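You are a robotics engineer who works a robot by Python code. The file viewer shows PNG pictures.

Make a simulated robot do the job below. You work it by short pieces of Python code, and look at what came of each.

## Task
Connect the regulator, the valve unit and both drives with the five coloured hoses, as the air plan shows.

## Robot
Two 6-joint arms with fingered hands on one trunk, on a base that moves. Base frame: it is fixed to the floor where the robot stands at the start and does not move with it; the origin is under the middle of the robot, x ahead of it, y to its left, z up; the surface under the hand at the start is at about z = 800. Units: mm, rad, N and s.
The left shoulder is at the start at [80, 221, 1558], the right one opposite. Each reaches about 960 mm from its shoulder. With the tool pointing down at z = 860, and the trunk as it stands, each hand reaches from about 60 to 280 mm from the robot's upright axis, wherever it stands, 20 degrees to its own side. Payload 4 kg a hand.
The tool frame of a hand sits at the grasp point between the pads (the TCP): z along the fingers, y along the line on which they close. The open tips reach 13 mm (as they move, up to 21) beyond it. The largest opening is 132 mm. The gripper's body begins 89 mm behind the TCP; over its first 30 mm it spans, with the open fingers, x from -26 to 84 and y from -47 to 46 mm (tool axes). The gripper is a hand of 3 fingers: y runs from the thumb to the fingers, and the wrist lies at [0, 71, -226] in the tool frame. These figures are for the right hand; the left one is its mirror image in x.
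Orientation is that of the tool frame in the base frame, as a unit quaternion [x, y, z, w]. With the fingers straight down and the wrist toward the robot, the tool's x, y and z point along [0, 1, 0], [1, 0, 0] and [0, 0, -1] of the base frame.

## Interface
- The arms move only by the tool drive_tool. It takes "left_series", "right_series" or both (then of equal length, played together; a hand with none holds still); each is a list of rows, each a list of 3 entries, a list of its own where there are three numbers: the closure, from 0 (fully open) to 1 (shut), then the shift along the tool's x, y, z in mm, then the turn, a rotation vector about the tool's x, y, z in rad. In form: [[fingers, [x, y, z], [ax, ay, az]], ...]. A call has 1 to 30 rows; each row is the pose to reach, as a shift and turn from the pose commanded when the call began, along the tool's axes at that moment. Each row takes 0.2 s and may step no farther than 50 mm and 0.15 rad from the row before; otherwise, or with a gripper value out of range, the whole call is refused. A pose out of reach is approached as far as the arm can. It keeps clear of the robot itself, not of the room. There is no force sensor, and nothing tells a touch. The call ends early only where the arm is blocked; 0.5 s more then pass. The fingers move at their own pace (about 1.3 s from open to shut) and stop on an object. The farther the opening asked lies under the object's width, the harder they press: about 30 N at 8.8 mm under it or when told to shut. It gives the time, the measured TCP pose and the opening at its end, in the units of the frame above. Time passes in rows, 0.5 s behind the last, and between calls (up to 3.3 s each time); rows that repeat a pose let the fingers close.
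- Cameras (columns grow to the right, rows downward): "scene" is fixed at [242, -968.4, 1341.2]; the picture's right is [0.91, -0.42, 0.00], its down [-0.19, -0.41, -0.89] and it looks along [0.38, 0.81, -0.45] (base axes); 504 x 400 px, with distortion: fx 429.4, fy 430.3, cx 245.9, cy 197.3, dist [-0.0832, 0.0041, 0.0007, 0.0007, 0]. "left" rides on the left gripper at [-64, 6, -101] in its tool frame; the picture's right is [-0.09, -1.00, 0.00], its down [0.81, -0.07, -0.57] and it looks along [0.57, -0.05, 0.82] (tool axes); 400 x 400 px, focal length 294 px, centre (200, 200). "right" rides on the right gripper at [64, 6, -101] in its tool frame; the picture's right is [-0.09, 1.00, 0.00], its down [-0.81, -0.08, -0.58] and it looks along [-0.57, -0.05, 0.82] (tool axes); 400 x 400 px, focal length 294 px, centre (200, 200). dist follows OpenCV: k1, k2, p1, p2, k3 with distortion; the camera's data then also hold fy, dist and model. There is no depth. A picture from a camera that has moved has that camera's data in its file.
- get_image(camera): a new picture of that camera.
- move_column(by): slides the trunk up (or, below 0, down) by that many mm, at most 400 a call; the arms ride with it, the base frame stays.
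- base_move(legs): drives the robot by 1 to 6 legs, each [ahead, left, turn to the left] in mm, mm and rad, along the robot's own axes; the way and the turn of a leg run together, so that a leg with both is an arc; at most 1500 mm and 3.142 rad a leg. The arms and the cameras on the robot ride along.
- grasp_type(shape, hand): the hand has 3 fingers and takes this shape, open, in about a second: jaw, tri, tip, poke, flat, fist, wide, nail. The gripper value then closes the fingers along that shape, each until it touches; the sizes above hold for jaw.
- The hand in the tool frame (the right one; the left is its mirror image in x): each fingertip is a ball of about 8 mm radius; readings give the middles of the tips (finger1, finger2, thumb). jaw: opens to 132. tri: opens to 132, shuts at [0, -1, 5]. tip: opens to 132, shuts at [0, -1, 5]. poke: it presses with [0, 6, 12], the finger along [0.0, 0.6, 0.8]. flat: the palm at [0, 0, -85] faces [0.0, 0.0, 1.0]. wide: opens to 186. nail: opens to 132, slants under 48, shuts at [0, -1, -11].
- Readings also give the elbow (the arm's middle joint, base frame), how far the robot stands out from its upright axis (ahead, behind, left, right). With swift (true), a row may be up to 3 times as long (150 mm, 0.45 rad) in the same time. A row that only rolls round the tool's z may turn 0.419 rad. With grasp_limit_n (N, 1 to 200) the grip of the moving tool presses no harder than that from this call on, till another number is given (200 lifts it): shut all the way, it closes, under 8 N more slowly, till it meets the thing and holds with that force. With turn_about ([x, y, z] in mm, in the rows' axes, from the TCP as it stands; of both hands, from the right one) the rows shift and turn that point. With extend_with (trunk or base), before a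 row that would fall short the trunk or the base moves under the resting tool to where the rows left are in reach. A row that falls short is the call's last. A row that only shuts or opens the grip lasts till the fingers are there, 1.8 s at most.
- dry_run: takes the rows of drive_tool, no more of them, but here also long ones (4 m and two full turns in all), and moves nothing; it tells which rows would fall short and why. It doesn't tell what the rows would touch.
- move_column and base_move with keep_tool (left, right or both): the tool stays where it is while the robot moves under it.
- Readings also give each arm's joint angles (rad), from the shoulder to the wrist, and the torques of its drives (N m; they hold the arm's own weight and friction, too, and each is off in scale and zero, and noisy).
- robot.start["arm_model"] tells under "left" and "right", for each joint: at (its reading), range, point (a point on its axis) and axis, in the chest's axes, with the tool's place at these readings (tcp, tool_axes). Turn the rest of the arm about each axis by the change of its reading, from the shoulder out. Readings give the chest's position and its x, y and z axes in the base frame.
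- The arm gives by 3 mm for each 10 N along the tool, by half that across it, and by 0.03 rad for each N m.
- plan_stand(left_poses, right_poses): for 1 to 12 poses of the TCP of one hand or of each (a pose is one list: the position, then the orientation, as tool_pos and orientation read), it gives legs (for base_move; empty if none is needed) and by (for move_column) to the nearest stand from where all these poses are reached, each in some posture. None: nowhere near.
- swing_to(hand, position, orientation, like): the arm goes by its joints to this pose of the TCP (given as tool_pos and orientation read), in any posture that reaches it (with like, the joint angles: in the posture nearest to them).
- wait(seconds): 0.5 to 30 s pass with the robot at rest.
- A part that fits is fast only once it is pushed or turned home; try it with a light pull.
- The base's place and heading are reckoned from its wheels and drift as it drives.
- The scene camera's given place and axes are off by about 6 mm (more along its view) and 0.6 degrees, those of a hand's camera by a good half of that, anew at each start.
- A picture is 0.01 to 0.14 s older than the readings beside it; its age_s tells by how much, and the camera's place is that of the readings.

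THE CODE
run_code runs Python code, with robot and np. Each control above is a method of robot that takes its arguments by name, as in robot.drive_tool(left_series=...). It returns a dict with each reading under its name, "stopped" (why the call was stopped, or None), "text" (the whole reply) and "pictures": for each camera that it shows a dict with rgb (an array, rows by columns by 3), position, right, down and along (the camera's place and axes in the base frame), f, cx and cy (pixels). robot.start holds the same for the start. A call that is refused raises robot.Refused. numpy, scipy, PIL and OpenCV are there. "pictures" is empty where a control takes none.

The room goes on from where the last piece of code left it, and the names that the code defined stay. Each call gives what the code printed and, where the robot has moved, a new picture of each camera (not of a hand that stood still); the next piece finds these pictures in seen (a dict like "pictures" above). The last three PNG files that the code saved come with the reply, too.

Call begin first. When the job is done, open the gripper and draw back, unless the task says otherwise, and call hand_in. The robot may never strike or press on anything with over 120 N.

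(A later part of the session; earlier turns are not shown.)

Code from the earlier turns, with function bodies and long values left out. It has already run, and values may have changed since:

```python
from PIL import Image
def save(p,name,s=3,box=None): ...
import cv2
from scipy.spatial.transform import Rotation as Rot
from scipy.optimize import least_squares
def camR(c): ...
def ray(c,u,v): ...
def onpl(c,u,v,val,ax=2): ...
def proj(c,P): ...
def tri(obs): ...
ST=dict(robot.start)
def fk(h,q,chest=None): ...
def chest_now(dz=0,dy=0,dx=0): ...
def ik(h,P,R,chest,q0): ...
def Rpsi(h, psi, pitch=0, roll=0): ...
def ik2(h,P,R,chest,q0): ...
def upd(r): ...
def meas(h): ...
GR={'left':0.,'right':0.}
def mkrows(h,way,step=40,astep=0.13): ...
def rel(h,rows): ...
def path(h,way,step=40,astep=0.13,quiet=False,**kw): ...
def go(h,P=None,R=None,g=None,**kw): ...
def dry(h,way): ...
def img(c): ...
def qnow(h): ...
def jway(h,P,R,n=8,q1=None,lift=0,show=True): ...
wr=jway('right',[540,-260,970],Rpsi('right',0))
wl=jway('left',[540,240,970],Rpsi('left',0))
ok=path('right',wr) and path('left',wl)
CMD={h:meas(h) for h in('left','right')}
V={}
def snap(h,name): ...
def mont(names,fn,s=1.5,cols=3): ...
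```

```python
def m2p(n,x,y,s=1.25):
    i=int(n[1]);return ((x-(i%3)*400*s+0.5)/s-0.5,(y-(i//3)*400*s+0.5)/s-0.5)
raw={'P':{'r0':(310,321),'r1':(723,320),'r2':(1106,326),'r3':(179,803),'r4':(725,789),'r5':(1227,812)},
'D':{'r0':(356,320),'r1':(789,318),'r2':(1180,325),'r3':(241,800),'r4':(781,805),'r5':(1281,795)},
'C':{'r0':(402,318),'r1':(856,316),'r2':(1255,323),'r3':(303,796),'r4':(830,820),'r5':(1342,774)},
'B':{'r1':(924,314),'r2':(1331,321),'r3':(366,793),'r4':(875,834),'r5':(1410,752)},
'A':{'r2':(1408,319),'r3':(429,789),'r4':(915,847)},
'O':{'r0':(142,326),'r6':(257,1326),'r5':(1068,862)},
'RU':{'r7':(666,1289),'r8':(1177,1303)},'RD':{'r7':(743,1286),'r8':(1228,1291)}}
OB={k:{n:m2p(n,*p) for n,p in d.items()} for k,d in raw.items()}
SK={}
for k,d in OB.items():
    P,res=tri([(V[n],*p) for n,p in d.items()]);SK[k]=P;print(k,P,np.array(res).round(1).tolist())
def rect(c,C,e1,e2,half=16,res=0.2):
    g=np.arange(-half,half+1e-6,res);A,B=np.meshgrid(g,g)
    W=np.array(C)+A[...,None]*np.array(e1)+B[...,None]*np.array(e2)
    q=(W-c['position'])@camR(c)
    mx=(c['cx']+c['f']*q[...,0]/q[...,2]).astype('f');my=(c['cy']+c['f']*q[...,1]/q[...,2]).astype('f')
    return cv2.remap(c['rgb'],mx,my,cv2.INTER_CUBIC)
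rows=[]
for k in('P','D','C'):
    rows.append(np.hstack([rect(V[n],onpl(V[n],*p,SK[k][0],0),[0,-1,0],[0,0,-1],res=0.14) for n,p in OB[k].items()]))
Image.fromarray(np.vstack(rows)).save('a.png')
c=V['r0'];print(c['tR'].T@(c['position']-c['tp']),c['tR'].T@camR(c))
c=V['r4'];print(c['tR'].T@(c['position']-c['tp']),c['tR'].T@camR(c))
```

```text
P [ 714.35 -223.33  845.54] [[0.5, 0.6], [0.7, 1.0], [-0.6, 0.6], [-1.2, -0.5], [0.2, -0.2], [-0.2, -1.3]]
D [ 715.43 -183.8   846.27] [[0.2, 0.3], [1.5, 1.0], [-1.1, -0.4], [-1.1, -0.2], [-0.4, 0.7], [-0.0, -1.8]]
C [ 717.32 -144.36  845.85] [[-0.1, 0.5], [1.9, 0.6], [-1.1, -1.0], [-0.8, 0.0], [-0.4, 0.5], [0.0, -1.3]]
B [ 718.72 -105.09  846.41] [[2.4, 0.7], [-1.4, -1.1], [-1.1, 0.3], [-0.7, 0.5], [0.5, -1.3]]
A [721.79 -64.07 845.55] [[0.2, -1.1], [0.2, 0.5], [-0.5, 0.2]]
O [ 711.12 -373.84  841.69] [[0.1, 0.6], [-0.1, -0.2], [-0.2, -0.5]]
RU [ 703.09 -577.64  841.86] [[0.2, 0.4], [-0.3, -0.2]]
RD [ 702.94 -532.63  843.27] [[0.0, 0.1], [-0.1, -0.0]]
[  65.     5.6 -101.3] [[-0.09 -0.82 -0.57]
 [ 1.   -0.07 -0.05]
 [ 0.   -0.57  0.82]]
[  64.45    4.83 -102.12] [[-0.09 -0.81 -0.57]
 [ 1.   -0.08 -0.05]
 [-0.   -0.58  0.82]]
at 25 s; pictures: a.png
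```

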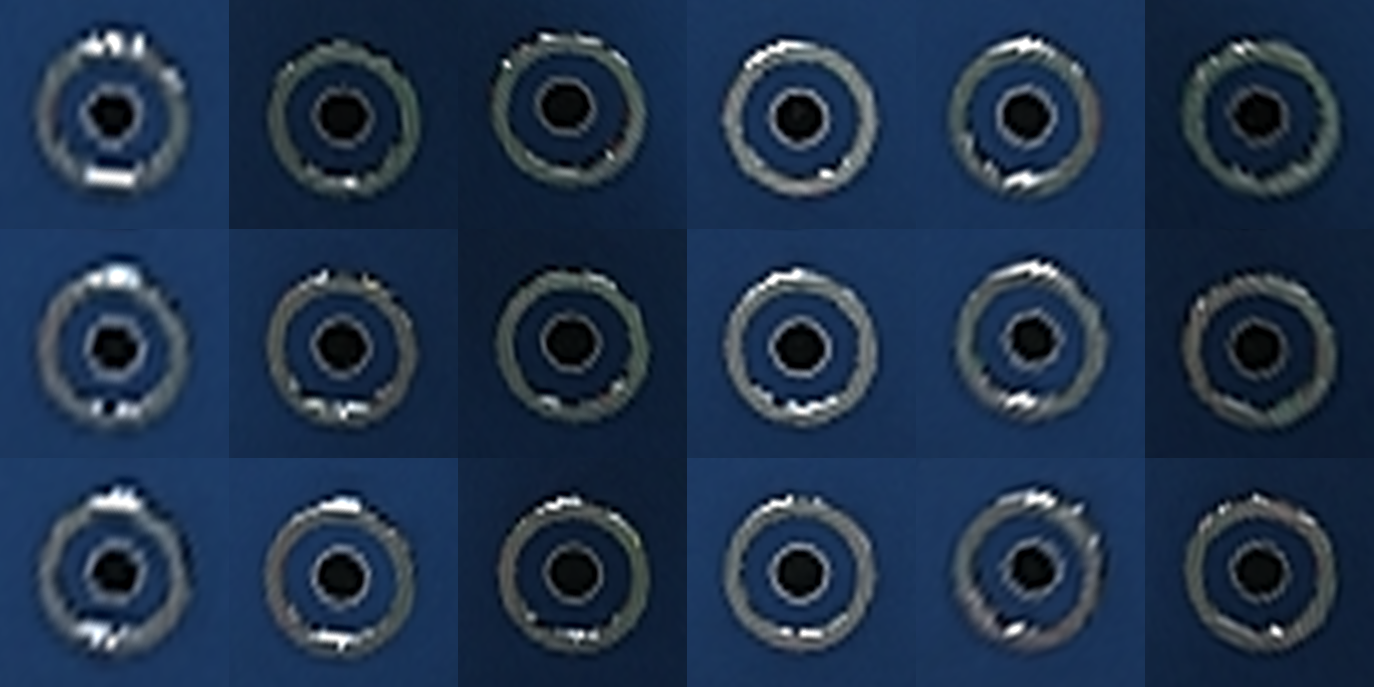

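```python
go('right',[540,-330,930],Rpsi('right',0))
names=[]
for sh in('tri','tip','jaw'):
    upd(robot.grasp_type(shape=sh,hand='right'));GR['right']=0
    for g in(0.7,0.87):
        go('right',g=g,quiet=True);print(sh,g,ST['right_opening'],ST['right_fingertips'])
    snap('right',sh);snap('scene','s'+sh);names.append(sh)
mont(names,'a.png',1.25)
ims=[cv2.resize(V['s'+n]['rgb'][170:290,200:300],None,fx=5,fy=5,interpolation=cv2.INTER_CUBIC) for n in names]
Image.fromarray(np.hstack(ims)).save('b.png')
```

```text
right at [ 538.  -330.6  930.8] err [-2.  -0.6  0.8] deg [0.11 0.11 0.23] open 131.8 q [ 0.08  0.23  0.    1.69 -0.71 -1.78 -1.86]
tri 0.7 39.1 [[12.2, 27.7, 5.0], [-11.9, 28.1, 5.1], [-0.3, -29.5, 3.7]]
tri 0.87 16.7 [[11.5, 16.1, 5.0], [-11.7, 15.1, 5.2], [-0.6, -17.0, 3.9]]
tip 0.7 37.7 [[12.2, 26.9, 4.6], [-12.5, 26.9, 4.3], [0.0, -27.9, 4.0]]
tip 0.87 17.6 [[12.5, 15.2, 5.6], [-12.2, 15.6, 4.8], [0.3, -17.7, 3.3]]
jaw 0.7 40.1 [[11.8, 27.1, 4.8], [-12.0, 27.2, 4.3], [0.1, -28.5, 3.7]]
jaw 0.87 16.5 [[12.2, 13.8, 4.6], [-12.3, 13.8, 3.5], [0.7, -13.1, 2.7]]
at 40 s; pictures: scene, right, a.png, b.png
```

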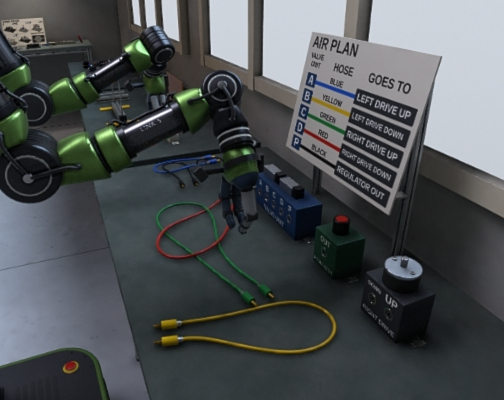

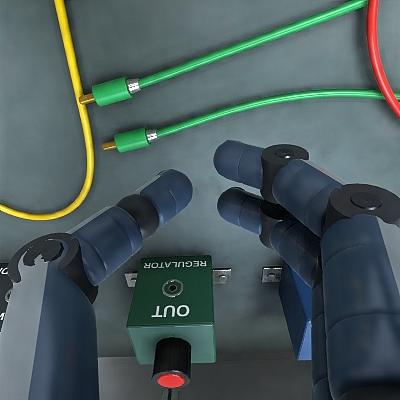

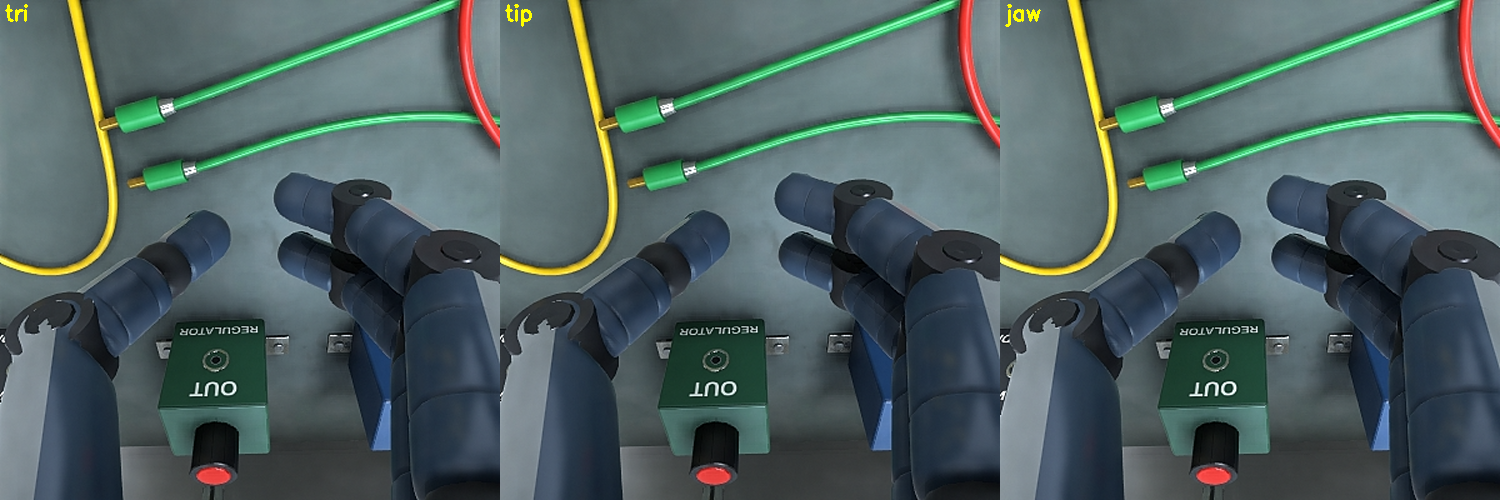

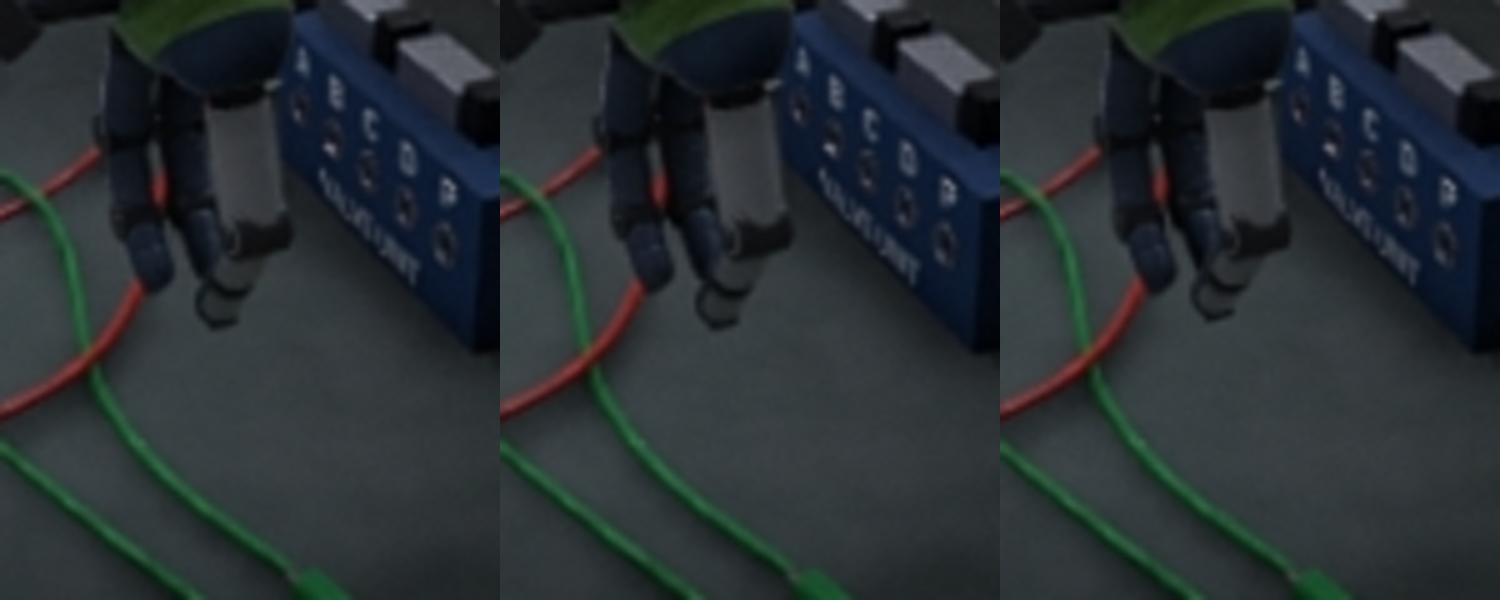

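```python
go('right',g=0.0,quiet=True)
def snap(h,name,w=0):
    if w: upd(robot.wait(seconds=w))
    r=robot.get_image(camera=h);c=dict(r['pictures'][h])
    c['tp'],c['tR']=meas(h) if h!='scene' else (None,None);c['h']=h;V[name]=c;return c
nm=[]
for n,P,a in [('ra',[610,-200,910],(0,5,25)),('rb',[620,-170,900],(0,15,-25)),('rc',[620,-250,900],(50,10,0)),('rd',[630,-120,900],(-45,25,0)),('re',[630,-150,870],(0,40,0)),('rf',[655,-170,890],(0,-10,0)),('rg',[620,-330,900],(-15,20,0)),('rh',[640,-550,870],(0,25,0)),('ri',[630,-600,900],(25,10,0))]:
    q,e=ik2('right',np.array(P),Rpsi('right',*a),chest_now(),qnow('right'))
    if e>1: print('skip',n,e,q);continue
    if not go('right',P,Rpsi('right',*a)): break
    snap('right',n,0.5);nm.append(n)
mont(nm,'a.png',1.25)
```

```text
right at [ 609.1 -200.3  912.8] err [-0.9 -0.3  2.8] deg [-0.05  0.14  0.2 ] open 130.9 q [ 0.02  0.36  0.    1.48 -0.27 -1.75 -1.6 ]
right at [ 619.2 -168.8  899.1] err [-0.8  1.2 -0.9] deg [ 0.07 -0.07 -0.01] open 130.9 q [-0.41  0.39  0.    1.2  -1.16 -1.75 -1.25]
right at [ 619.4 -252.1  899.2] err [-0.6 -2.1 -0.8] deg [ 0.11 -0.21  0.14] open 130.9 q [ 0.04  0.21  0.    1.61 -0.32 -1.17 -2.39]
skip rd 14.683763379670104 [-0.39  0.56  0.    1.   -0.68 -2.01 -0.41]
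right at [ 627.2 -152.   870.5] err [-2.8 -2.   0.5] deg [-0.04 -0.35  0.11] open 130.9 q [-0.34  0.11  0.    1.51 -0.91 -1.34 -0.88]
right at [ 654.4 -170.   889.8] err [-0.6  0.  -0.2] deg [-0.   -0.13 -0.  ] open 130.9 q [-0.2   0.75  0.    0.72 -0.66 -1.75 -1.46]
right at [ 618.7 -330.5  898.4] err [-1.3 -0.5 -1.6] deg [ 0.08 -0.   -0.04] open 130.9 q [ 0.04  0.27  0.    1.5  -0.75 -1.6  -1.31]
right at [ 637.8 -548.7  869.4] err [-2.2  1.3 -0.6] deg [ 0.14  0.18 -0.09] open 130.9 q [ 0.51  0.41  0.    1.19 -0.52 -0.96 -1.76]
right at [ 626.7 -601.8  899.6] err [-3.3 -1.8 -0.4] deg [0.12 0.03 0.07] open 130.9 q [ 0.61  0.58  0.    1.04 -0.26 -0.95 -2.48]
at 62 s; pictures: scene, right, a.png
```

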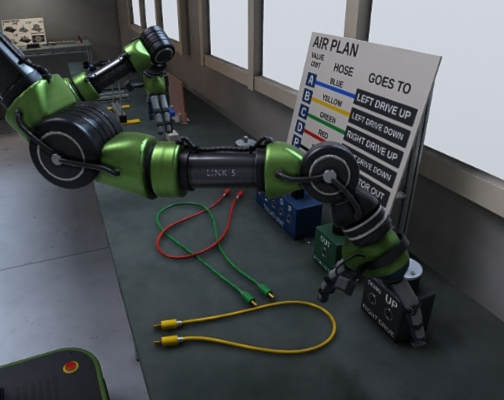

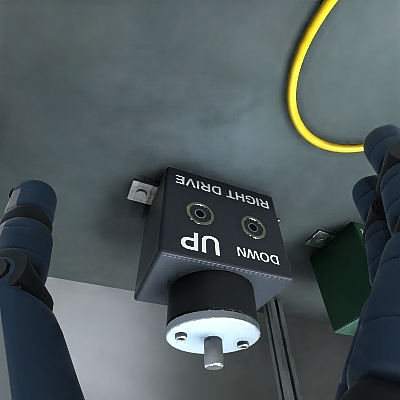

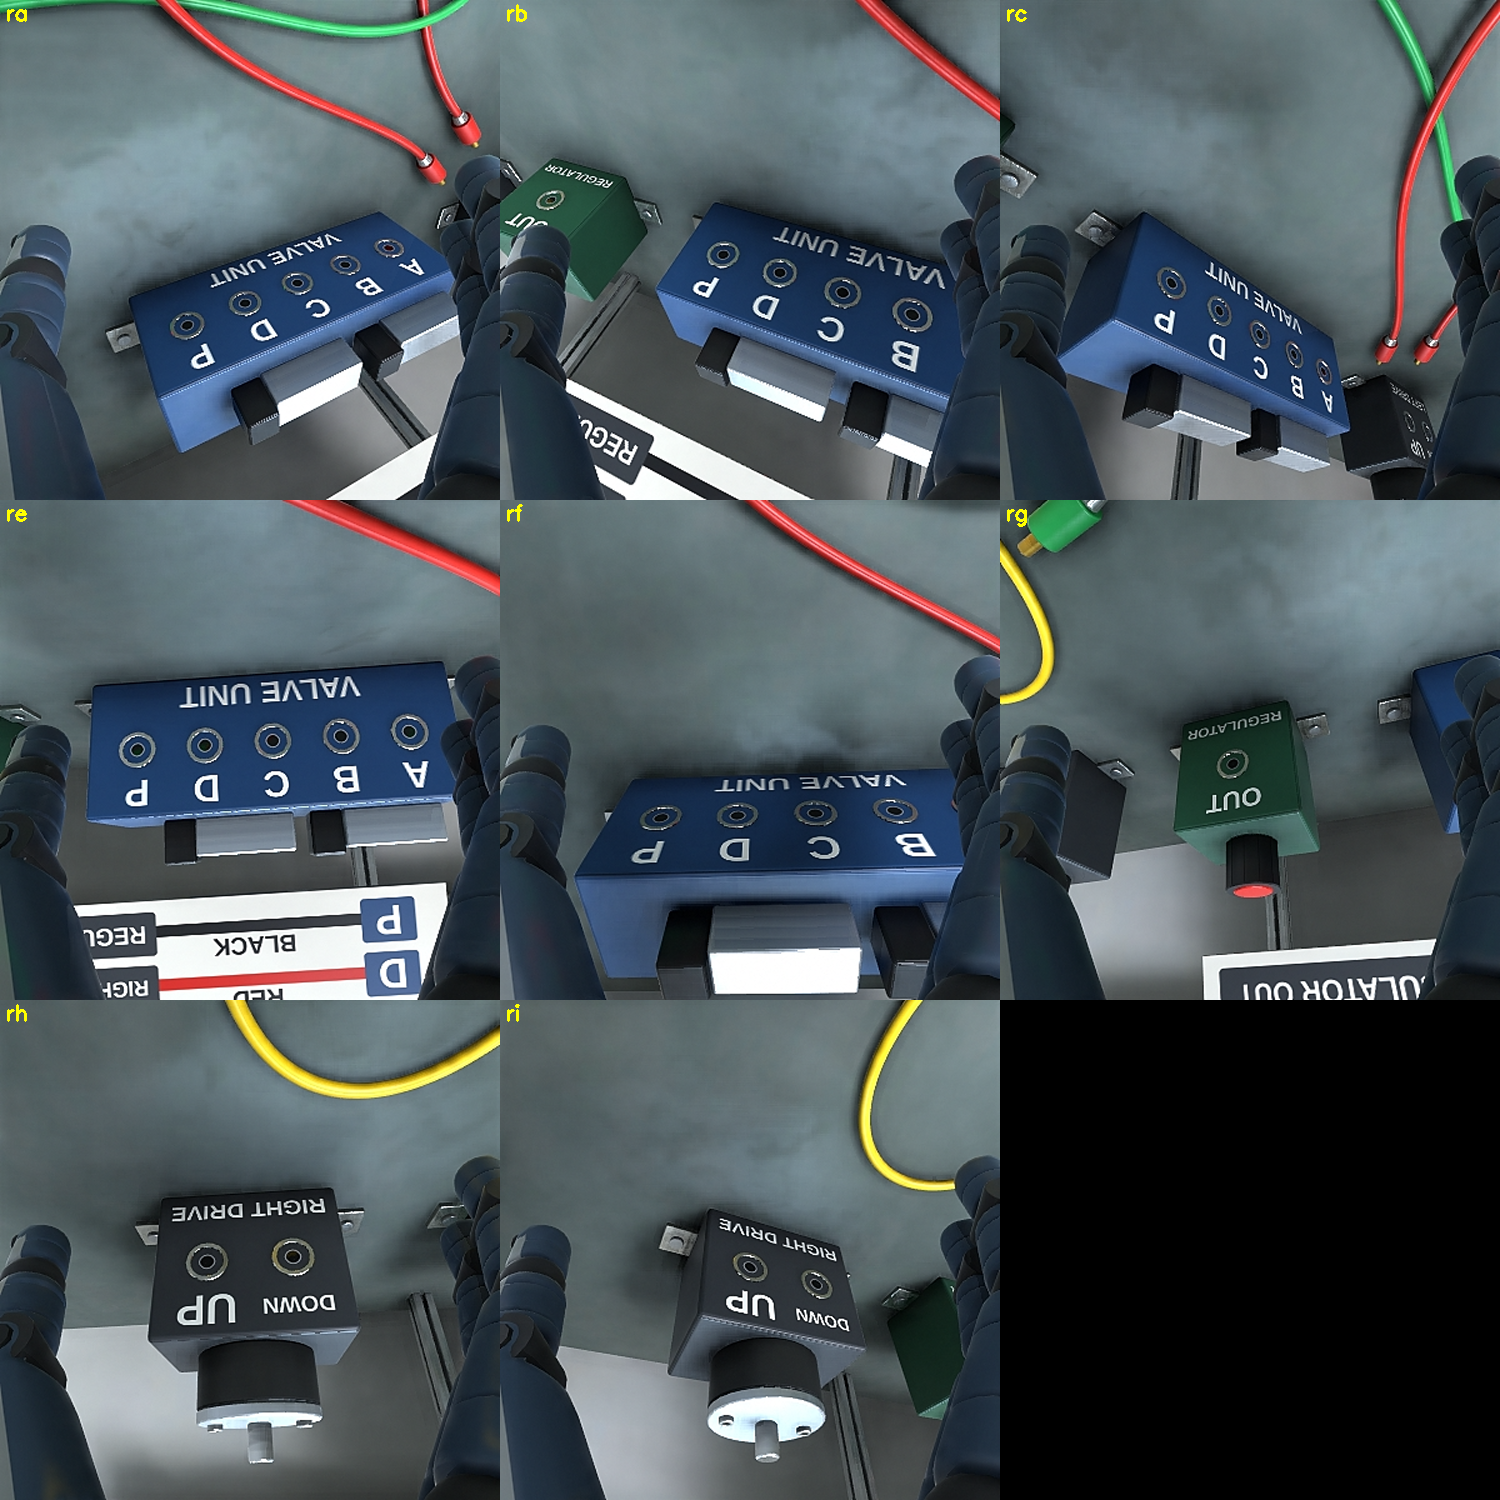

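```python
go('right',[530,-520,930],Rpsi('right',0))
nm=[]
for n,P,a in [('la',[620,130,890],(0,0,0)),('lb',[630,120,870],(0,35,0)),('lc',[620,170,900],(-40,10,0)),('ld',[620,70,900],(15,20,-20)),('le',[620,-60,900],(0,10,20)),('lf',[630,-100,870],(0,30,0)),('lg',[620,-30,900],(-40,10,0)),('lh',[610,-90,910],(0,10,-20)),('li',[645,-90,885],(-10,0,0))]:
    q,e=ik2('left',np.array(P),Rpsi('left',*a),chest_now(),qnow('left'))
    if e>1: print('skip',n,e,q);continue
    if not go('left',P,Rpsi('left',*a)): break
    snap('left',n,0.5);nm.append(n)
mont(nm,'a.png',1.25)
```

```text
right at [ 531.  -517.9  931.5] err [1.  2.1 1.5] deg [-0.23 -0.11  0.23] open 130.9 q [ 0.47  0.34  0.    1.53 -0.61 -1.51 -2.12]
left at [621.  128.8 891.8] err [ 1.  -1.2  1.8] deg [-0.   -0.23 -0.11] open 132.0 q [-0.29  0.51  0.    1.15 -0.69 -1.82 -1.4 ]
left at [629.5 119.2 870.7] err [-0.5 -0.8  0.7] deg [ 0.   -0.02  0.  ] open 132.0 q [-0.39  0.19  0.    1.45 -0.87 -1.45 -0.92]
left at [620.4 169.7 898.6] err [ 0.4 -0.3 -1.4] deg [ 0.05 -0.16 -0.17] open 132.0 q [-0.17  0.24  0.    1.57 -0.53 -1.31 -2.04]
left at [619.3  68.6 900.3] err [-0.7 -1.4  0.3] deg [ 0.17 -0.33  0.15] open 132.0 q [-0.35  0.3   0.    1.49 -0.47 -1.75 -0.88]
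skip le 15.23938541385069 [-0.7   0.96  0.    0.25 -0.87 -1.77 -0.77]
left at [ 632.3 -102.3  867.3] err [ 2.3 -2.3 -2.7] deg [-0.03 -0.27  0.11] open 132.0 q [-0.73  0.65  0.    0.76 -0.83 -1.6  -0.58]
left at [620.6 -31.  900.8] err [ 0.6 -1.   0.8] deg [-0.03 -0.37 -0.02] open 132.0 q [-0.55  0.45  0.    1.28 -0.67 -1.45 -1.67]
left at [612.5 -91.9 908.5] err [ 2.5 -1.9 -1.5] deg [-0.11 -0.25  0.02] open 132.0 q [-0.55  0.55  0.    1.15 -0.38 -1.76 -0.99]
skip li 16.279114904518472 [-0.6   1.    0.    0.25 -0.62 -1.52 -1.03]
at 80 s; pictures: scene, right, left, a.png
```

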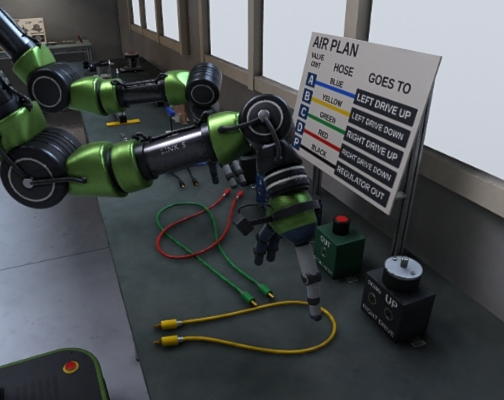

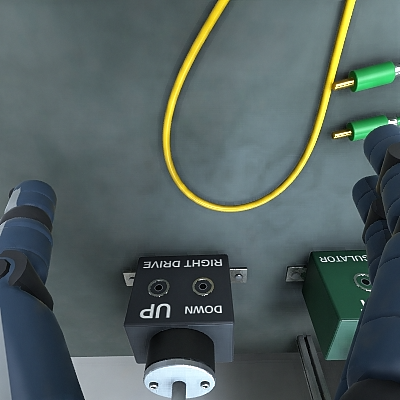

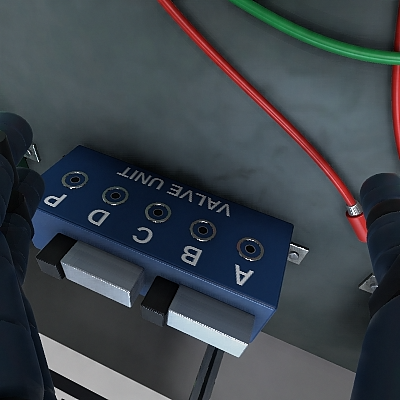

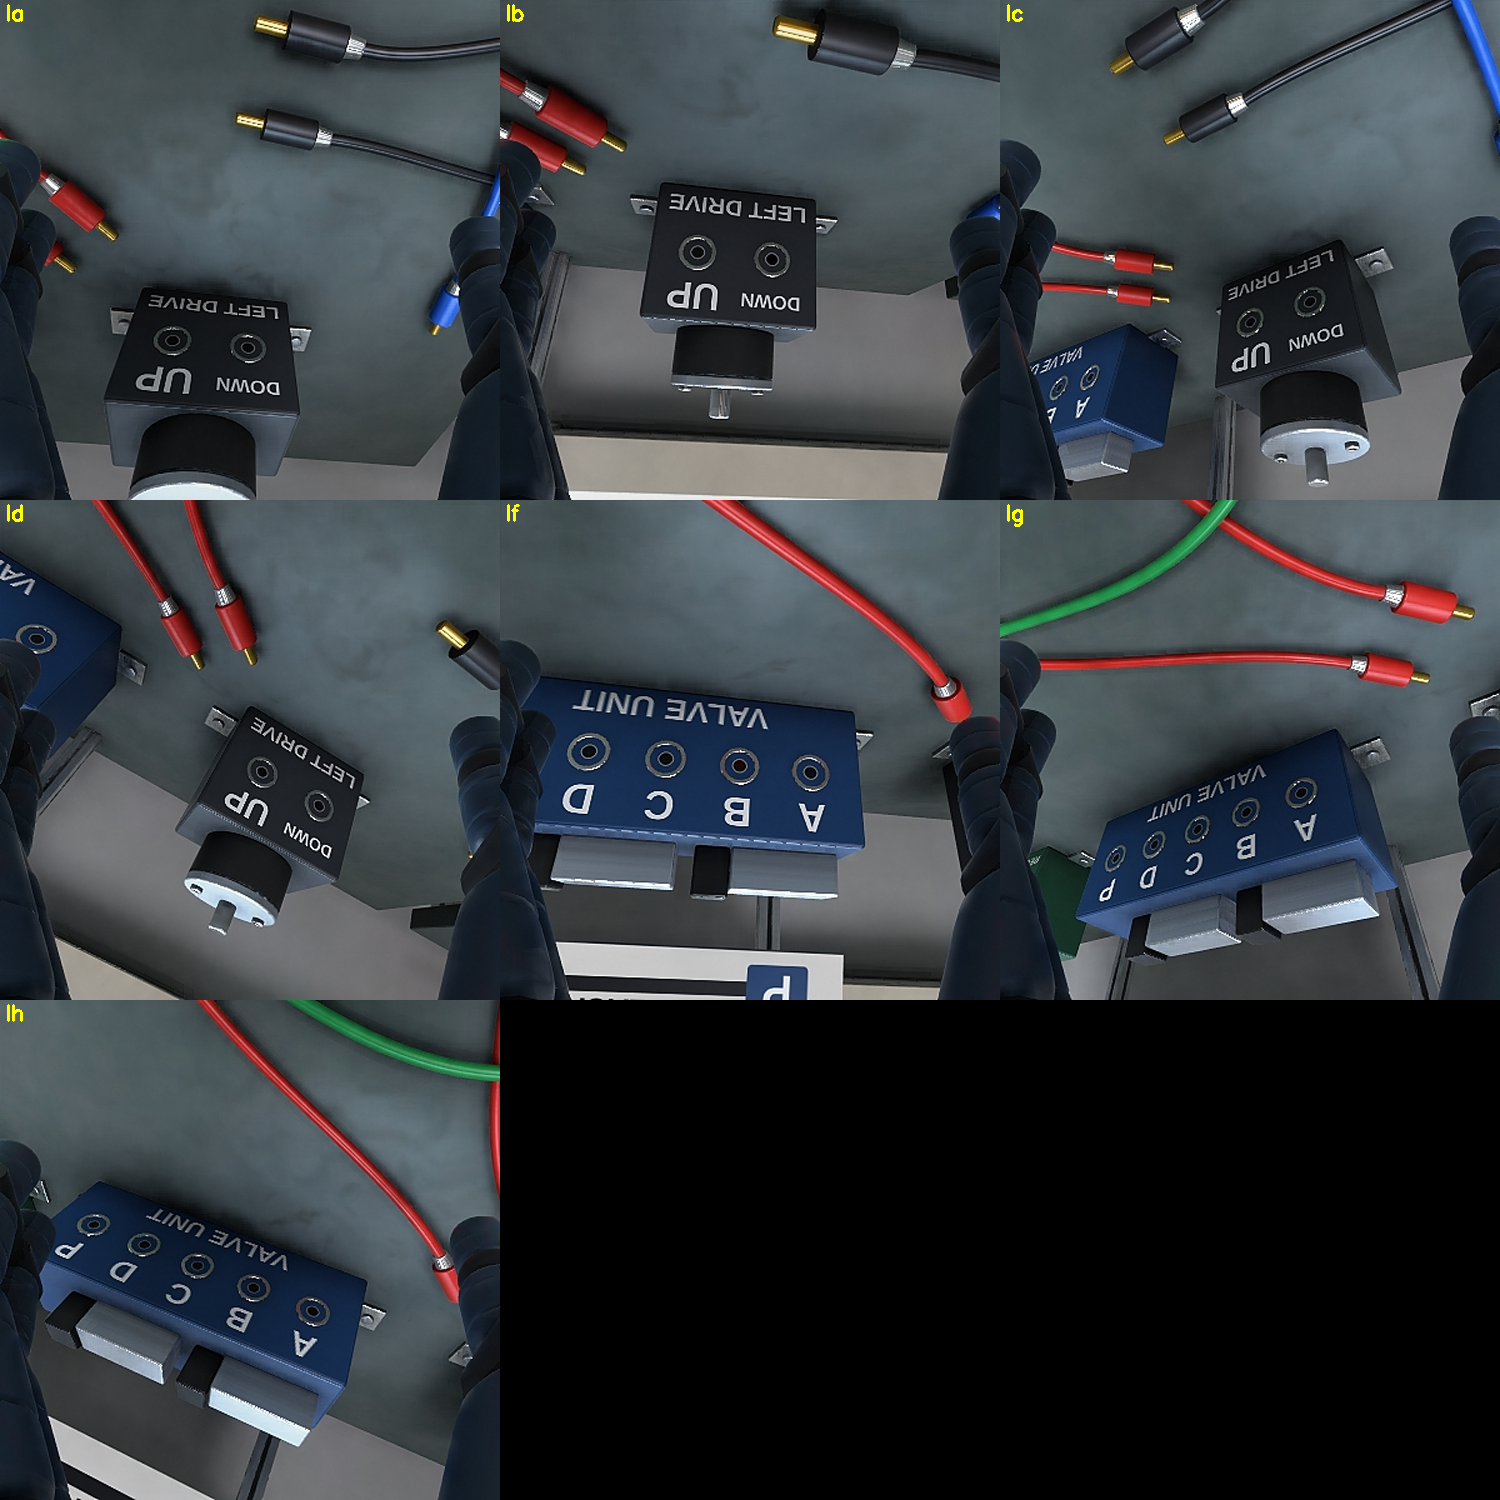

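```python
FA=np.radians(-1.9);NX=np.array([np.cos(FA),np.sin(FA),0]);NY=np.array([-np.sin(FA),np.cos(FA),0]);EZ=np.array([0,0,1.])
def mp(i,x,y,s=1.25): return ((x-(i%3)*400*s+0.5)/s-0.5,(y-(i//3)*400*s+0.5)/s-0.5)
SK['LU']=tri([(V['la'],*mp(0,172,340)),(V['lb'],*mp(1,697,252)),(V['lc'],*mp(2,1249,322)),(V['ld'],*mp(3,262,772))])[0]
SK['LD']=tri([(V['la'],*mp(0,247,348)),(V['lb'],*mp(1,771,259)),(V['lc'],*mp(2,1310,301)),(V['ld'],*mp(3,318,805))])[0]
print(SK['LU'],SK['LD'])
def tmpl(res,rmax):
    g=np.arange(-rmax,rmax+1e-6,res);A,B=np.meshgrid(g,g);r=np.hypot(A,B)
    T=np.interp(r,[0,2.7,3.3,3.9,4.6,7.4,8.4,9.8,11,20],[0,0,0.6,0.9,0.35,0.35,0.7,0.7,0.35,0.35])
    return T.astype('f')
def findsock(c,P,search=7,res=0.1):
    half=search+11.5
    im=rect(c,P,-NY,-EZ,half,res).astype('f').mean(2);im=np.minimum(im,np.percentile(im,97))
    m=cv2.matchTemplate(im,tmpl(res,11.5),cv2.TM_CCOEFF_NORMED);_,s1,_,(x,y)=cv2.minMaxLoc(m)
    C=P-NY*(x*res-search)-EZ*(y*res-search)
    im=rect(c,C,-NY,-EZ,5.5+1.5,res).astype('f').mean(2)
    m=cv2.matchTemplate(im,tmpl(res,5.5),cv2.TM_CCOEFF_NORMED);_,s2,_,(x,y)=cv2.minMaxLoc(m)
    C=C-NY*(x*res-1.5)-EZ*(y*res-1.5)
    return C,proj(c,C),s1,s2
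OBS=[]
for n,c in V.items():
    if c['h']=='scene':continue
    for k,P in SK.items():
        q=camR(c).T@(P-c['position'])
        if q[2]<50 or np.linalg.norm(q)>330:continue
        u=proj(c,P)
        if not(15<u[0]<385 and 15<u[1]<385):continue
        C,uv,s1,s2=findsock(c,P)
        if s1>0.55 and s2>0.6: OBS.append((n,k,uv))
        print(n,k,(C-P).round(1),'%.2f %.2f'%(s1,s2),end=' | ')
    print()
print(len(OBS))
```

```text
[728.3   92.88 844.19] [732.78 138.12 842.93]


r1 P [-0.  -0.5 -1.4] 0.84 0.94 | r1 D [-0.  -0.7 -1.5] 0.83 0.92 | r1 C [-0.  -0.9 -1.2] 0.80 0.94 | r1 B [-0.  -0.9 -1.5] 0.79 0.94 | 
r2 P [0.  1.2 0.6] 0.79 0.93 | r2 D [0.  1.  0.5] 0.83 0.91 | r2 C [0.  0.6 0.8] 0.84 0.91 | r2 B [0.  0.4 0.7] 0.83 0.92 | r2 A [-0.  -0.9  0.4] 0.81 0.91 | 
r3 P [0.  1.3 0.1] 0.85 0.95 | r3 D [ 0.   1.1 -0.4] 0.86 0.93 | r3 C [ 0.   0.9 -0.1] 0.87 0.94 | r3 B [ 0.   0.8 -0.5] 0.84 0.94 | r3 A [-0.  -0.3 -0.1] 0.84 0.93 | 
r4 P [0.  0.5 0.1] 0.81 0.94 | r4 D [ 0.   0.1 -0.3] 0.82 0.94 | r4 C [ 0.   0.3 -0.1] 0.78 0.93 | r4 B [ 0.   0.3 -0.5] 0.78 0.89 | r4 A [ 0.   0.6 -0.9] 0.70 0.82 | 
r5 P [0.  0.4 1.3] 0.80 0.93 | r5 D [0.  0.2 1. ] 0.85 0.94 | r5 C [-0.  -0.2  1.3] 0.86 0.92 | r5 B [-0.  -0.5  1.1] 0.84 0.92 | 
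r6 O [0.  0.2 0.4] 0.75 0.89 | 
r7 RU [ 0.   0.5 -0.1] 0.78 0.88 | r7 RD [0.  0.  0.1] 0.83 0.91 | 
r8 O [ 0.   0.4 -4.6] 0.22 0.28 | r8 RU [0.  0.5 0.5] 0.80 0.91 | r8 RD [0.  1.  0.3] 0.78 0.91 | 
tri P [ 0.2  5.8 -0.4] 0.16 0.09 | tri O [-0.  -0.2 -1.7] 0.79 0.89 | 
tip P [0.2 5.9 8.4] 0.15 0.05 | tip O [-0.  -0.2 -1.7] 0.79 0.89 | 
jaw P [0.1 1.8 7.2] 0.15 0.17 | jaw O [-0.  -0.2 -1.7] 0.79 0.89 | 
ra P [0.  1.4 1.3] 0.85 0.94 | ra D [0.  0.8 1. ] 0.84 0.94 | ra C [0.  0.6 1.2] 0.84 0.94 | ra B [0.  0.4 0.8] 0.81 0.92 | ra A [-0.  -0.1  0.4] 0.80 0.89 | 
rb P [-0.  -0.5 -0.2] 0.82 0.94 | rb D [-0.  -0.5 -0.4] 0.85 0.94 | rb C [-0.  -0.6 -0.1] 0.85 0.92 | rb B [-0.  -0.6 -0.4] 0.84 0.91 | rb O [-0.1 -1.8  1.1] 0.74 0.83 | 
rc P [ 0.   1.2 -0.4] 0.82 0.94 | rc D [ 0.   0.6 -0.7] 0.81 0.93 | rc C [ 0.   0.9 -0.5] 0.76 0.90 | rc B [ 0.   0.7 -0.9] 0.71 0.86 | rc A [ 0.   1.3 -1.5] 0.63 0.82 | 
re P [0.1 1.6 1.3] 0.88 0.92 | re D [0.  1.2 0.8] 0.89 0.92 | re C [0.  0.7 1. ] 0.88 0.92 | re B [0.  0.5 0.5] 0.87 0.93 | re A [-0.  -1.   0.9] 0.85 0.93 | 
rf P [0.  1.2 1.8] 0.80 0.92 | rf D [0.  0.5 2. ] 0.83 0.91 | rf C [-0.  -0.3  2.2] 0.81 0.90 | rf B [-0.  -1.1  2.1] 0.77 0.93 | rf A [-0.  -0.9 -1.5] 0.18 0.26 | 
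rg O [-0.  -0.5  2.9] 0.81 0.92 | rg RD [ 0.2  4.8 -6. ] 0.15 0.13 | 
rh RU [0.1 1.6 2.4] 0.75 0.89 | rh RD [0.  0.8 2.1] 0.80 0.88 | 
ri RU [ 0.1  4.2 -0.5] 0.78 0.90 | ri RD [ 0.1  2.5 -0.1] 0.82 0.91 | 
la LU [-0.  -0.4  0.6] 0.69 0.84 | la LD [-0.  -0.3  0. ] 0.69 0.84 | 
lb LU [-0.  -0.4 -1.3] 0.69 0.84 | lb LD [-0.  -0.2 -0.6] 0.64 0.84 | 
lc LU [0.  1.  1.6] 0.67 0.84 | lc LD [-0.  -0.2  1.1] 0.64 0.84 | 
ld A [-0.2 -5.1 -3.4] 0.56 0.82 | ld LU [ 0.   1.1 -0.8] 0.71 0.88 | ld LD [ 0.1  1.9 -0.8] 0.69 0.87 | 
lf D [-0.1 -2.9 -2.3] 0.66 0.82 | lf C [-0.  -1.4 -1.6] 0.67 0.83 | lf B [ 0.   0.3 -1.8] 0.69 0.86 | lf A [ 0.   0.3 -1.1] 0.72 0.87 | 
lg P [-0.2 -6.7 -2.8] 0.56 0.81 | lg D [-0.1 -3.7 -2.7] 0.60 0.83 | lg C [-0.1 -1.8 -2.2] 0.64 0.85 | lg B [ 0.   0.7 -2.2] 0.67 0.89 | lg A [ 0.   0.  -1.9] 0.70 0.86 | 
lh P [-0.2 -4.6 -2.5] 0.66 0.87 | lh D [-0.1 -2.4 -2.4] 0.66 0.86 | lh C [-0.  -0.9 -1.7] 0.71 0.88 | lh B [ 0.   0.7 -1.8] 0.70 0.88 | lh A [ 0.   0.4 -1.5] 0.72 0.89 | 
83
at 80 s; pictures: none, as the robot has not moved
```

```python
def corr(c,m,dv=None):
    R=camR(c);d=dict(c);pos=c['position']+R@m[:3];R2=R@Rot.from_rotvec(m[3:6]).as_matrix()
    if dv is not None: pos=pos+dv[:3];R2=Rot.from_rotvec(dv[3:]).as_matrix()@R2
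    d['position']=pos;d['right'],d['down'],d['along']=R2.T
    if len(m)>6:d['f']=c['f']*(1+m[6])
    return d
def bundle(OBS,sf=0.003,sp=0.5,sa=0.002):
    ks=sorted({o[1] for o in OBS});vs=sorted({o[0] for o in OBS})
    def un(x):
        return {'right':x[:7],'left':x[7:14]},dict(zip(ks,x[14:14+3*len(ks)].reshape(-1,3))),dict(zip(vs,x[14+3*len(ks):].reshape(-1,6)))
    def f(x):
        M,Pk,D=un(x);cs={n:corr(V[n],M[V[n]['h']],D[n]) for n in vs}
        r=[(proj(cs[n],Pk[k])-uv)/0.25 for n,k,uv in OBS]
        r+=[M[h]/np.array([3,3,3,.007,.007,.007,sf]) for h in M]+[D[n]/np.array([sp]*3+[sa]*3) for n in vs]
        return np.concatenate(r)
    x0=np.r_[np.zeros(14),np.concatenate([SK[k] for k in ks]),np.zeros(6*len(vs))]
    s=least_squares(f,x0,x_scale='jac');M,Pk,D=un(s.x)
    sd=np.sqrt(np.diag(np.linalg.inv(s.jac.T@s.jac)));Ms,Ps,_=un(sd)
    print('cost',2*s.cost,'n',2*len(OBS),'px rms',np.sqrt(np.mean(s.fun[:2*len(OBS)]**2))*0.25)
    for h in M:print(h,M[h][:3],np.degrees(M[h][3:6]),M[h][6]*100,'sd',Ms[h][:3],np.degrees(Ms[h][3:6]))
    for k in ks:print(k,Pk[k],Ps[k])
    print('pose rms',np.sqrt(np.mean(np.array(list(D.values()))**2,0))*[1,1,1,57,57,57])
    return M,Pk,D
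OBS=[o for o in OBS if o[0] not in('tri','tip')]
M,Pk,D=bundle(OBS)
M2,Pk2,D2=bundle(OBS,sf=0.03)
```

```text
cost 41.797495636389044 n 162 px rms 0.056617699075305124
right [-0.17 -1.44 -3.65] [-0.27 -0.24  0.08] -0.10345175975005744 sd [0.93 0.71 0.9 ] [0.14 0.16 0.12]
left [-1.11  2.58  4.35] [ 0.13  0.16 -0.34] 0.14834082496341547 sd [1.13 1.03 0.92] [0.22 0.23 0.12]
A [721.45 -64.79 846.07] [0.56 0.56 0.65]
B [ 719.68 -104.71  846.01] [0.52 0.56 0.62]
C [ 717.82 -144.69  846.06] [0.5  0.57 0.61]
D [ 715.99 -184.63  846.1 ] [0.48 0.58 0.62]
LD [730.55 137.64 845.7 ] [1.08 0.72 1.08]
LU [728.5   93.57 845.79] [1.11 0.68 1.06]
O [ 707.58 -374.54  845.77] [0.97 0.78 0.99]
P [ 714.14 -224.5   846.17] [0.49 0.6  0.64]
RD [ 700.41 -532.62  845.64] [0.95 0.69 0.93]
RU [ 698.28 -576.65  845.84] [0.96 0.73 0.96]
pose rms [0.25 0.22 0.24 0.03 0.06 0.04]
cost 38.13216274320558 n 162 px rms 0.05773247541453249
right [-0.22 -1.4  -2.26] [-0.22 -0.25  0.08] -0.7470392013766797 sd [0.92 0.72 1.6 ] [0.15 0.17 0.12]
left [-0.67  2.11  1.06] [ 0.05  0.04 -0.34] 1.7300822455096905 sd [1.16 1.07 2.15] [0.23 0.24 0.12]
A [721.32 -64.86 845.96] [0.57 0.56 0.65]
B [ 719.59 -104.77  845.87] [0.52 0.56 0.63]
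C [ 717.78 -144.74  845.89] [0.5  0.57 0.63]
D [ 715.98 -184.71  845.9 ] [0.49 0.59 0.63]
LD [730.64 137.52 845.48] [1.08 0.74 1.09]
LU [728.55  93.45 845.6 ] [1.11 0.69 1.07]
O [ 707.21 -374.57  845.82] [1.11 0.78 1.05]
P [ 714.17 -224.61  845.94] [0.49 0.62 0.66]
RD [ 700.41 -532.7   845.44] [0.95 0.69 0.94]
RU [ 698.25 -576.74  845.67] [0.96 0.74 0.96]
pose rms [0.25 0.21 0.24 0.03 0.05 0.04]
at 80 s; pictures: none, as the robot has not moved
```

```python
MM={h:M[h].copy() for h in M};SK.update(Pk)
FA=np.radians(-2.6);NX=np.array([np.cos(FA),np.sin(FA),0]);NY=np.array([-np.sin(FA),np.cos(FA),0]);PSI0=-2.6
def cc(n):
    c=V[n] if isinstance(n,str) else n
    return c if c['h']=='scene' else corr(c,MM[c['h']])
def top(n,C,half=40,res=0.16,psi=0,grid=10,z=None):
    # view on the plane z=C[2]; picture up = heading psi, picture left = left
    a=np.radians(psi);d=np.array([np.cos(a),np.sin(a),0]);l=np.array([-d[1],d[0],0])
    im=rect(cc(n),C,-l,-d,half,res).copy();N=im.shape[0]
    for t in np.arange(-(half//grid)*grid,half+1,grid):
        p=int(round((t+half)/res))
        for t2 in np.arange(-(half//grid)*grid,half+1,grid):
            cv2.drawMarker(im,(p,int(round((t2+half)/res))),(255,255,0) if (t or t2) else (255,0,255),0,5 if (t or t2) else 13,1)
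        cv2.putText(im,'%d'%(-t),(p-8,10),0,0.35,(255,255,255),1);cv2.putText(im,'%d'%(-t),(0,p+4),0,0.35,(255,255,255),1)
    return im
def out(ims,fn,cols=3):
    ims=list(ims)
    while len(ims)%cols: ims.append(np.zeros_like(ims[0]))
    Image.fromarray(np.vstack([np.hstack(ims[i:i+cols]) for i in range(0,len(ims),cols)])).save(fn)
T,res=tri([(cc('la'),*mp(0,238,119)),(cc('lb'),*mp(1,775,26)),(cc('lc'),*mp(2,1166,139)),(cc('ld'),*mp(3,440,625))]);print(T,res)
F,res=tri([(cc('la'),*mp(0,325,135)),(cc('lb'),*mp(1,904,55)),(cc('lc'),*mp(2,1236,104))]);print(F,res)
psi=np.degrees(np.arctan2(*(T-F)[[1,0]]));C=(T+F)/2;C[2]=809;print(psi)
out([top(n,C,35,0.14,psi) for n in('la','lb','lc')],'a.png')
```

```text
[609.7  120.73 808.16] [array([-0.66, -1.72]), array([1.23, 1.09]), array([ 0.45, -0.35]), array([-1.44,  0.69])]
[613.5  163.84 810.62] [array([-0.49,  0.11]), array([-1.54,  2.42]), array([-0.03, -2.13])]
-95.04213518210067
at 80 s; pictures: a.png
```

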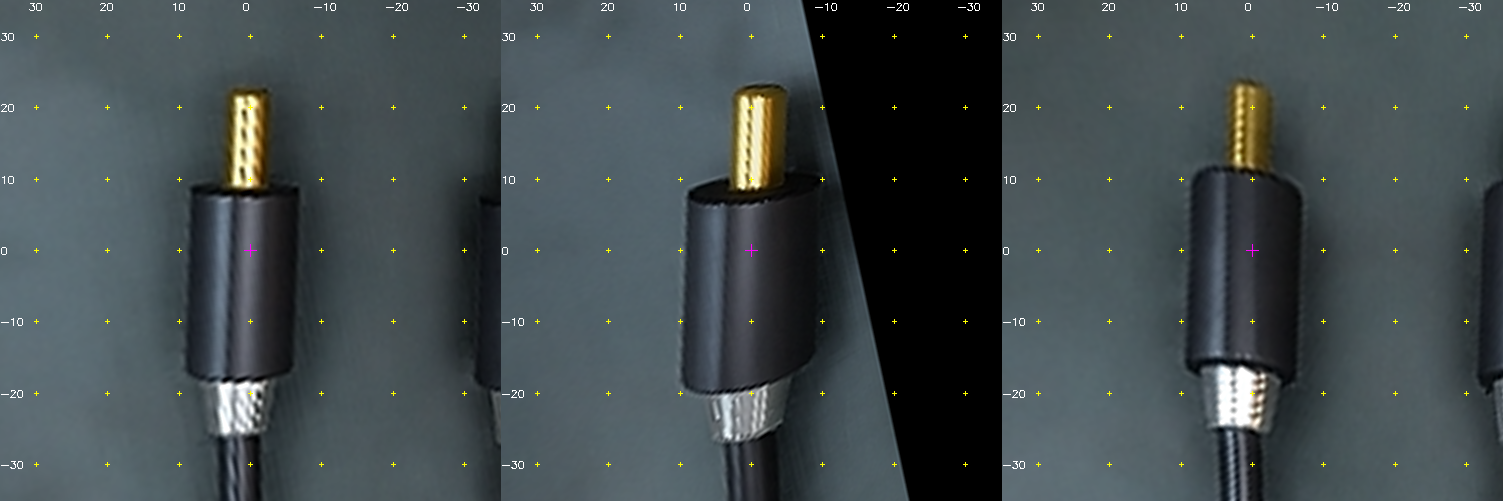

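```python
from scipy.optimize import minimize
from scipy.ndimage import map_coordinates,gaussian_filter
DIM=dict(pl=14.,pr=3.,bl=26.,br=7.5)
def projN(c,W):
    q=(W-c['position'])@camR(c);return np.stack([c['cx']+c['f']*q[:,0]/q[:,2],c['cy']+c['f']*q[:,1]/q[:,2]],1)
def dirv(psi,el=0):
    a,e=np.radians(psi),np.radians(el);return np.array([np.cos(a)*np.cos(e),np.sin(a)*np.cos(e),np.sin(e)])
def outline(c,F,d,dm=None):
    dm=dm or DIM;v=c['position']-F;al=v@d;u=v-al*d;D=np.linalg.norm(u);u/=D;w=np.cross(d,u);W=[];N=[];tag=[]
    def side(s0,s1,r0,r1,n,t):
        for s,r in zip(np.linspace(s0,s1,n),np.linspace(r0,r1,n)):
            for sg in(1,-1):
                nn=u*(r/D)+sg*w*np.sqrt(1-(r/D)**2);W.append(F+d*s+nn*r);N.append(nn);tag.append(t)
    def arc(s,r,near,sg,n,t,lim=70):
        for a in np.radians(np.linspace(-lim,lim,n)):
            nn=(u if near else -u)*np.cos(a)+w*np.sin(a);W.append(F+d*s+nn*r);N.append(sg*d*1.0+nn*abs(np.sin(a))*0.5);tag.append(t)
    side(-dm['bl']+1,-1,dm['br'],dm['br'],12,'b')
    hid=max(0.,-al/D*(dm['br']))
    side(min(hid+1,dm['pl']-3),dm['pl']-1.2,dm['pr'],dm['pr'],8,'p')
    arc(0,dm['br'],True,1,9,'f');arc(-dm['bl'],dm['br'],True,-1,9,'r')
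    arc(dm['pl'],dm['pr']-0.5,al<dm['pl'],1,7,'t')
    side(-dm['bl']-7,-dm['bl']-2,4.2,4.9,3,'e')
    W=np.array(W);N=np.array(N);p=projN(c,W);n=projN(c,W+0.1*N)-p;n/=np.linalg.norm(n,axis=1)[:,None]+1e-9
    return p,n,np.array(tag)
def samp(im,p): return np.stack([map_coordinates(im[...,k],[p[:,1],p[:,0]],order=1,mode='nearest') for k in range(3)],1)
def prep(c,sg):
    lab=cv2.cvtColor(c['rgb'].astype('f')/255,cv2.COLOR_RGB2Lab);lab[...,0]*=0.8
    return gaussian_filter(lab,(sg,sg,0))
def score(c,im,F,d,h,dm=None,wt=None):
    p,n,t=outline(c,F,d,dm);g=np.linalg.norm(samp(im,p+n*h)-samp(im,p-n*h),axis=1)
    w=np.array([(wt or {}).get(x,1.) for x in t])
    return np.sum(w*np.sqrt(g+2))
def fitplug(views,F,psi,el=0,free=(1,1,0,1,0),sgs=(2,1,0.6),wt=None):
    cs=[cc(n) for n in views];x=np.r_[F,psi,el].astype(float);fr=np.array(free,bool);sc=np.array([1,1,1,3,3.])
    for sg in sgs:
        ims=[prep(c,sg) for c in cs]
        def f(y):
            z=x.copy();z[fr]+=y*sc[fr];return -sum(score(c,im,z[:3],dirv(*z[3:]),max(sg,0.8),None,wt) for c,im in zip(cs,ims))
        n=fr.sum();s=minimize(f,np.zeros(n),method='Nelder-Mead',options=dict(initial_simplex=np.vstack([np.zeros(n),np.eye(n)*sg]),xatol=0.02,fatol=0.01))
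        x[fr]+=s.x*sc[fr]
    return x
def over(n,x,half=60,S=500,marks=(),cen=None):
    c=cc(n);F,d=x[:3],dirv(*x[3:]);p,_,t=outline(c,F,d);m=projN(c,np.array([F-6*d if cen is None else cen]))[0]
    s=S/(2*half);A=np.array([[-s,0,S/2+s*m[0]],[0,-s,S/2+s*m[1]]])
    im=cv2.warpAffine(c['rgb'],A,(S,S),flags=cv2.INTER_CUBIC)
    for q in p: cv2.circle(im,tuple(int(round(v)) for v in A@np.r_[q,1]),1,(255,0,255),-1)
    for W in marks: cv2.drawMarker(im,tuple(int(round(v)) for v in A@np.r_[projN(c,np.array([W]))[0],1]),(0,255,255),0,9,1)
    if isinstance(n,str):cv2.putText(im,n,(5,20),0,0.7,(255,255,0),2)
    return im
vs=['la','lb','lc'];x=fitplug(vs,T-14*dirv(psi),psi,free=(1,1,1,1,1));print(x)
cs=[cc(n) for n in vs];ims=[prep(c,0.6) for c in cs]
s=minimize(lambda y:-sum(score(c,im,y[:3],dirv(*y[3:5]),0.8,dict(zip(('pl','pr','bl','br'),y[5:]))) for c,im in zip(cs,ims)),np.r_[x,14,3,26,7.5],method='Powell');print(s.x)
g2=fitplug(['jaw','r0'],onpl(cc('jaw'),116,144,808),-73,free=(1,1,1,1,0));print(g2)
g1=fitplug(['jaw','r0'],onpl(cc('jaw'),94,96,808),-73,free=(1,1,1,1,0));print(g1)
out([over(n,x) for n in vs]+[over('jaw',g2,40),over('r0',g2,40),over('jaw',g1,40)],'a.png')
```

```text
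[610.38 133.51 806.8  -86.93  -1.6 ]
[610.64 133.3  807.12 -86.84  -1.06  12.36   2.46  26.19   7.12]
[ 567.85 -402.91  804.11  -81.25    0.  ]
[ 527.61 -408.32  805.98  -80.94    0.  ]
at 80 s; pictures: a.png
```

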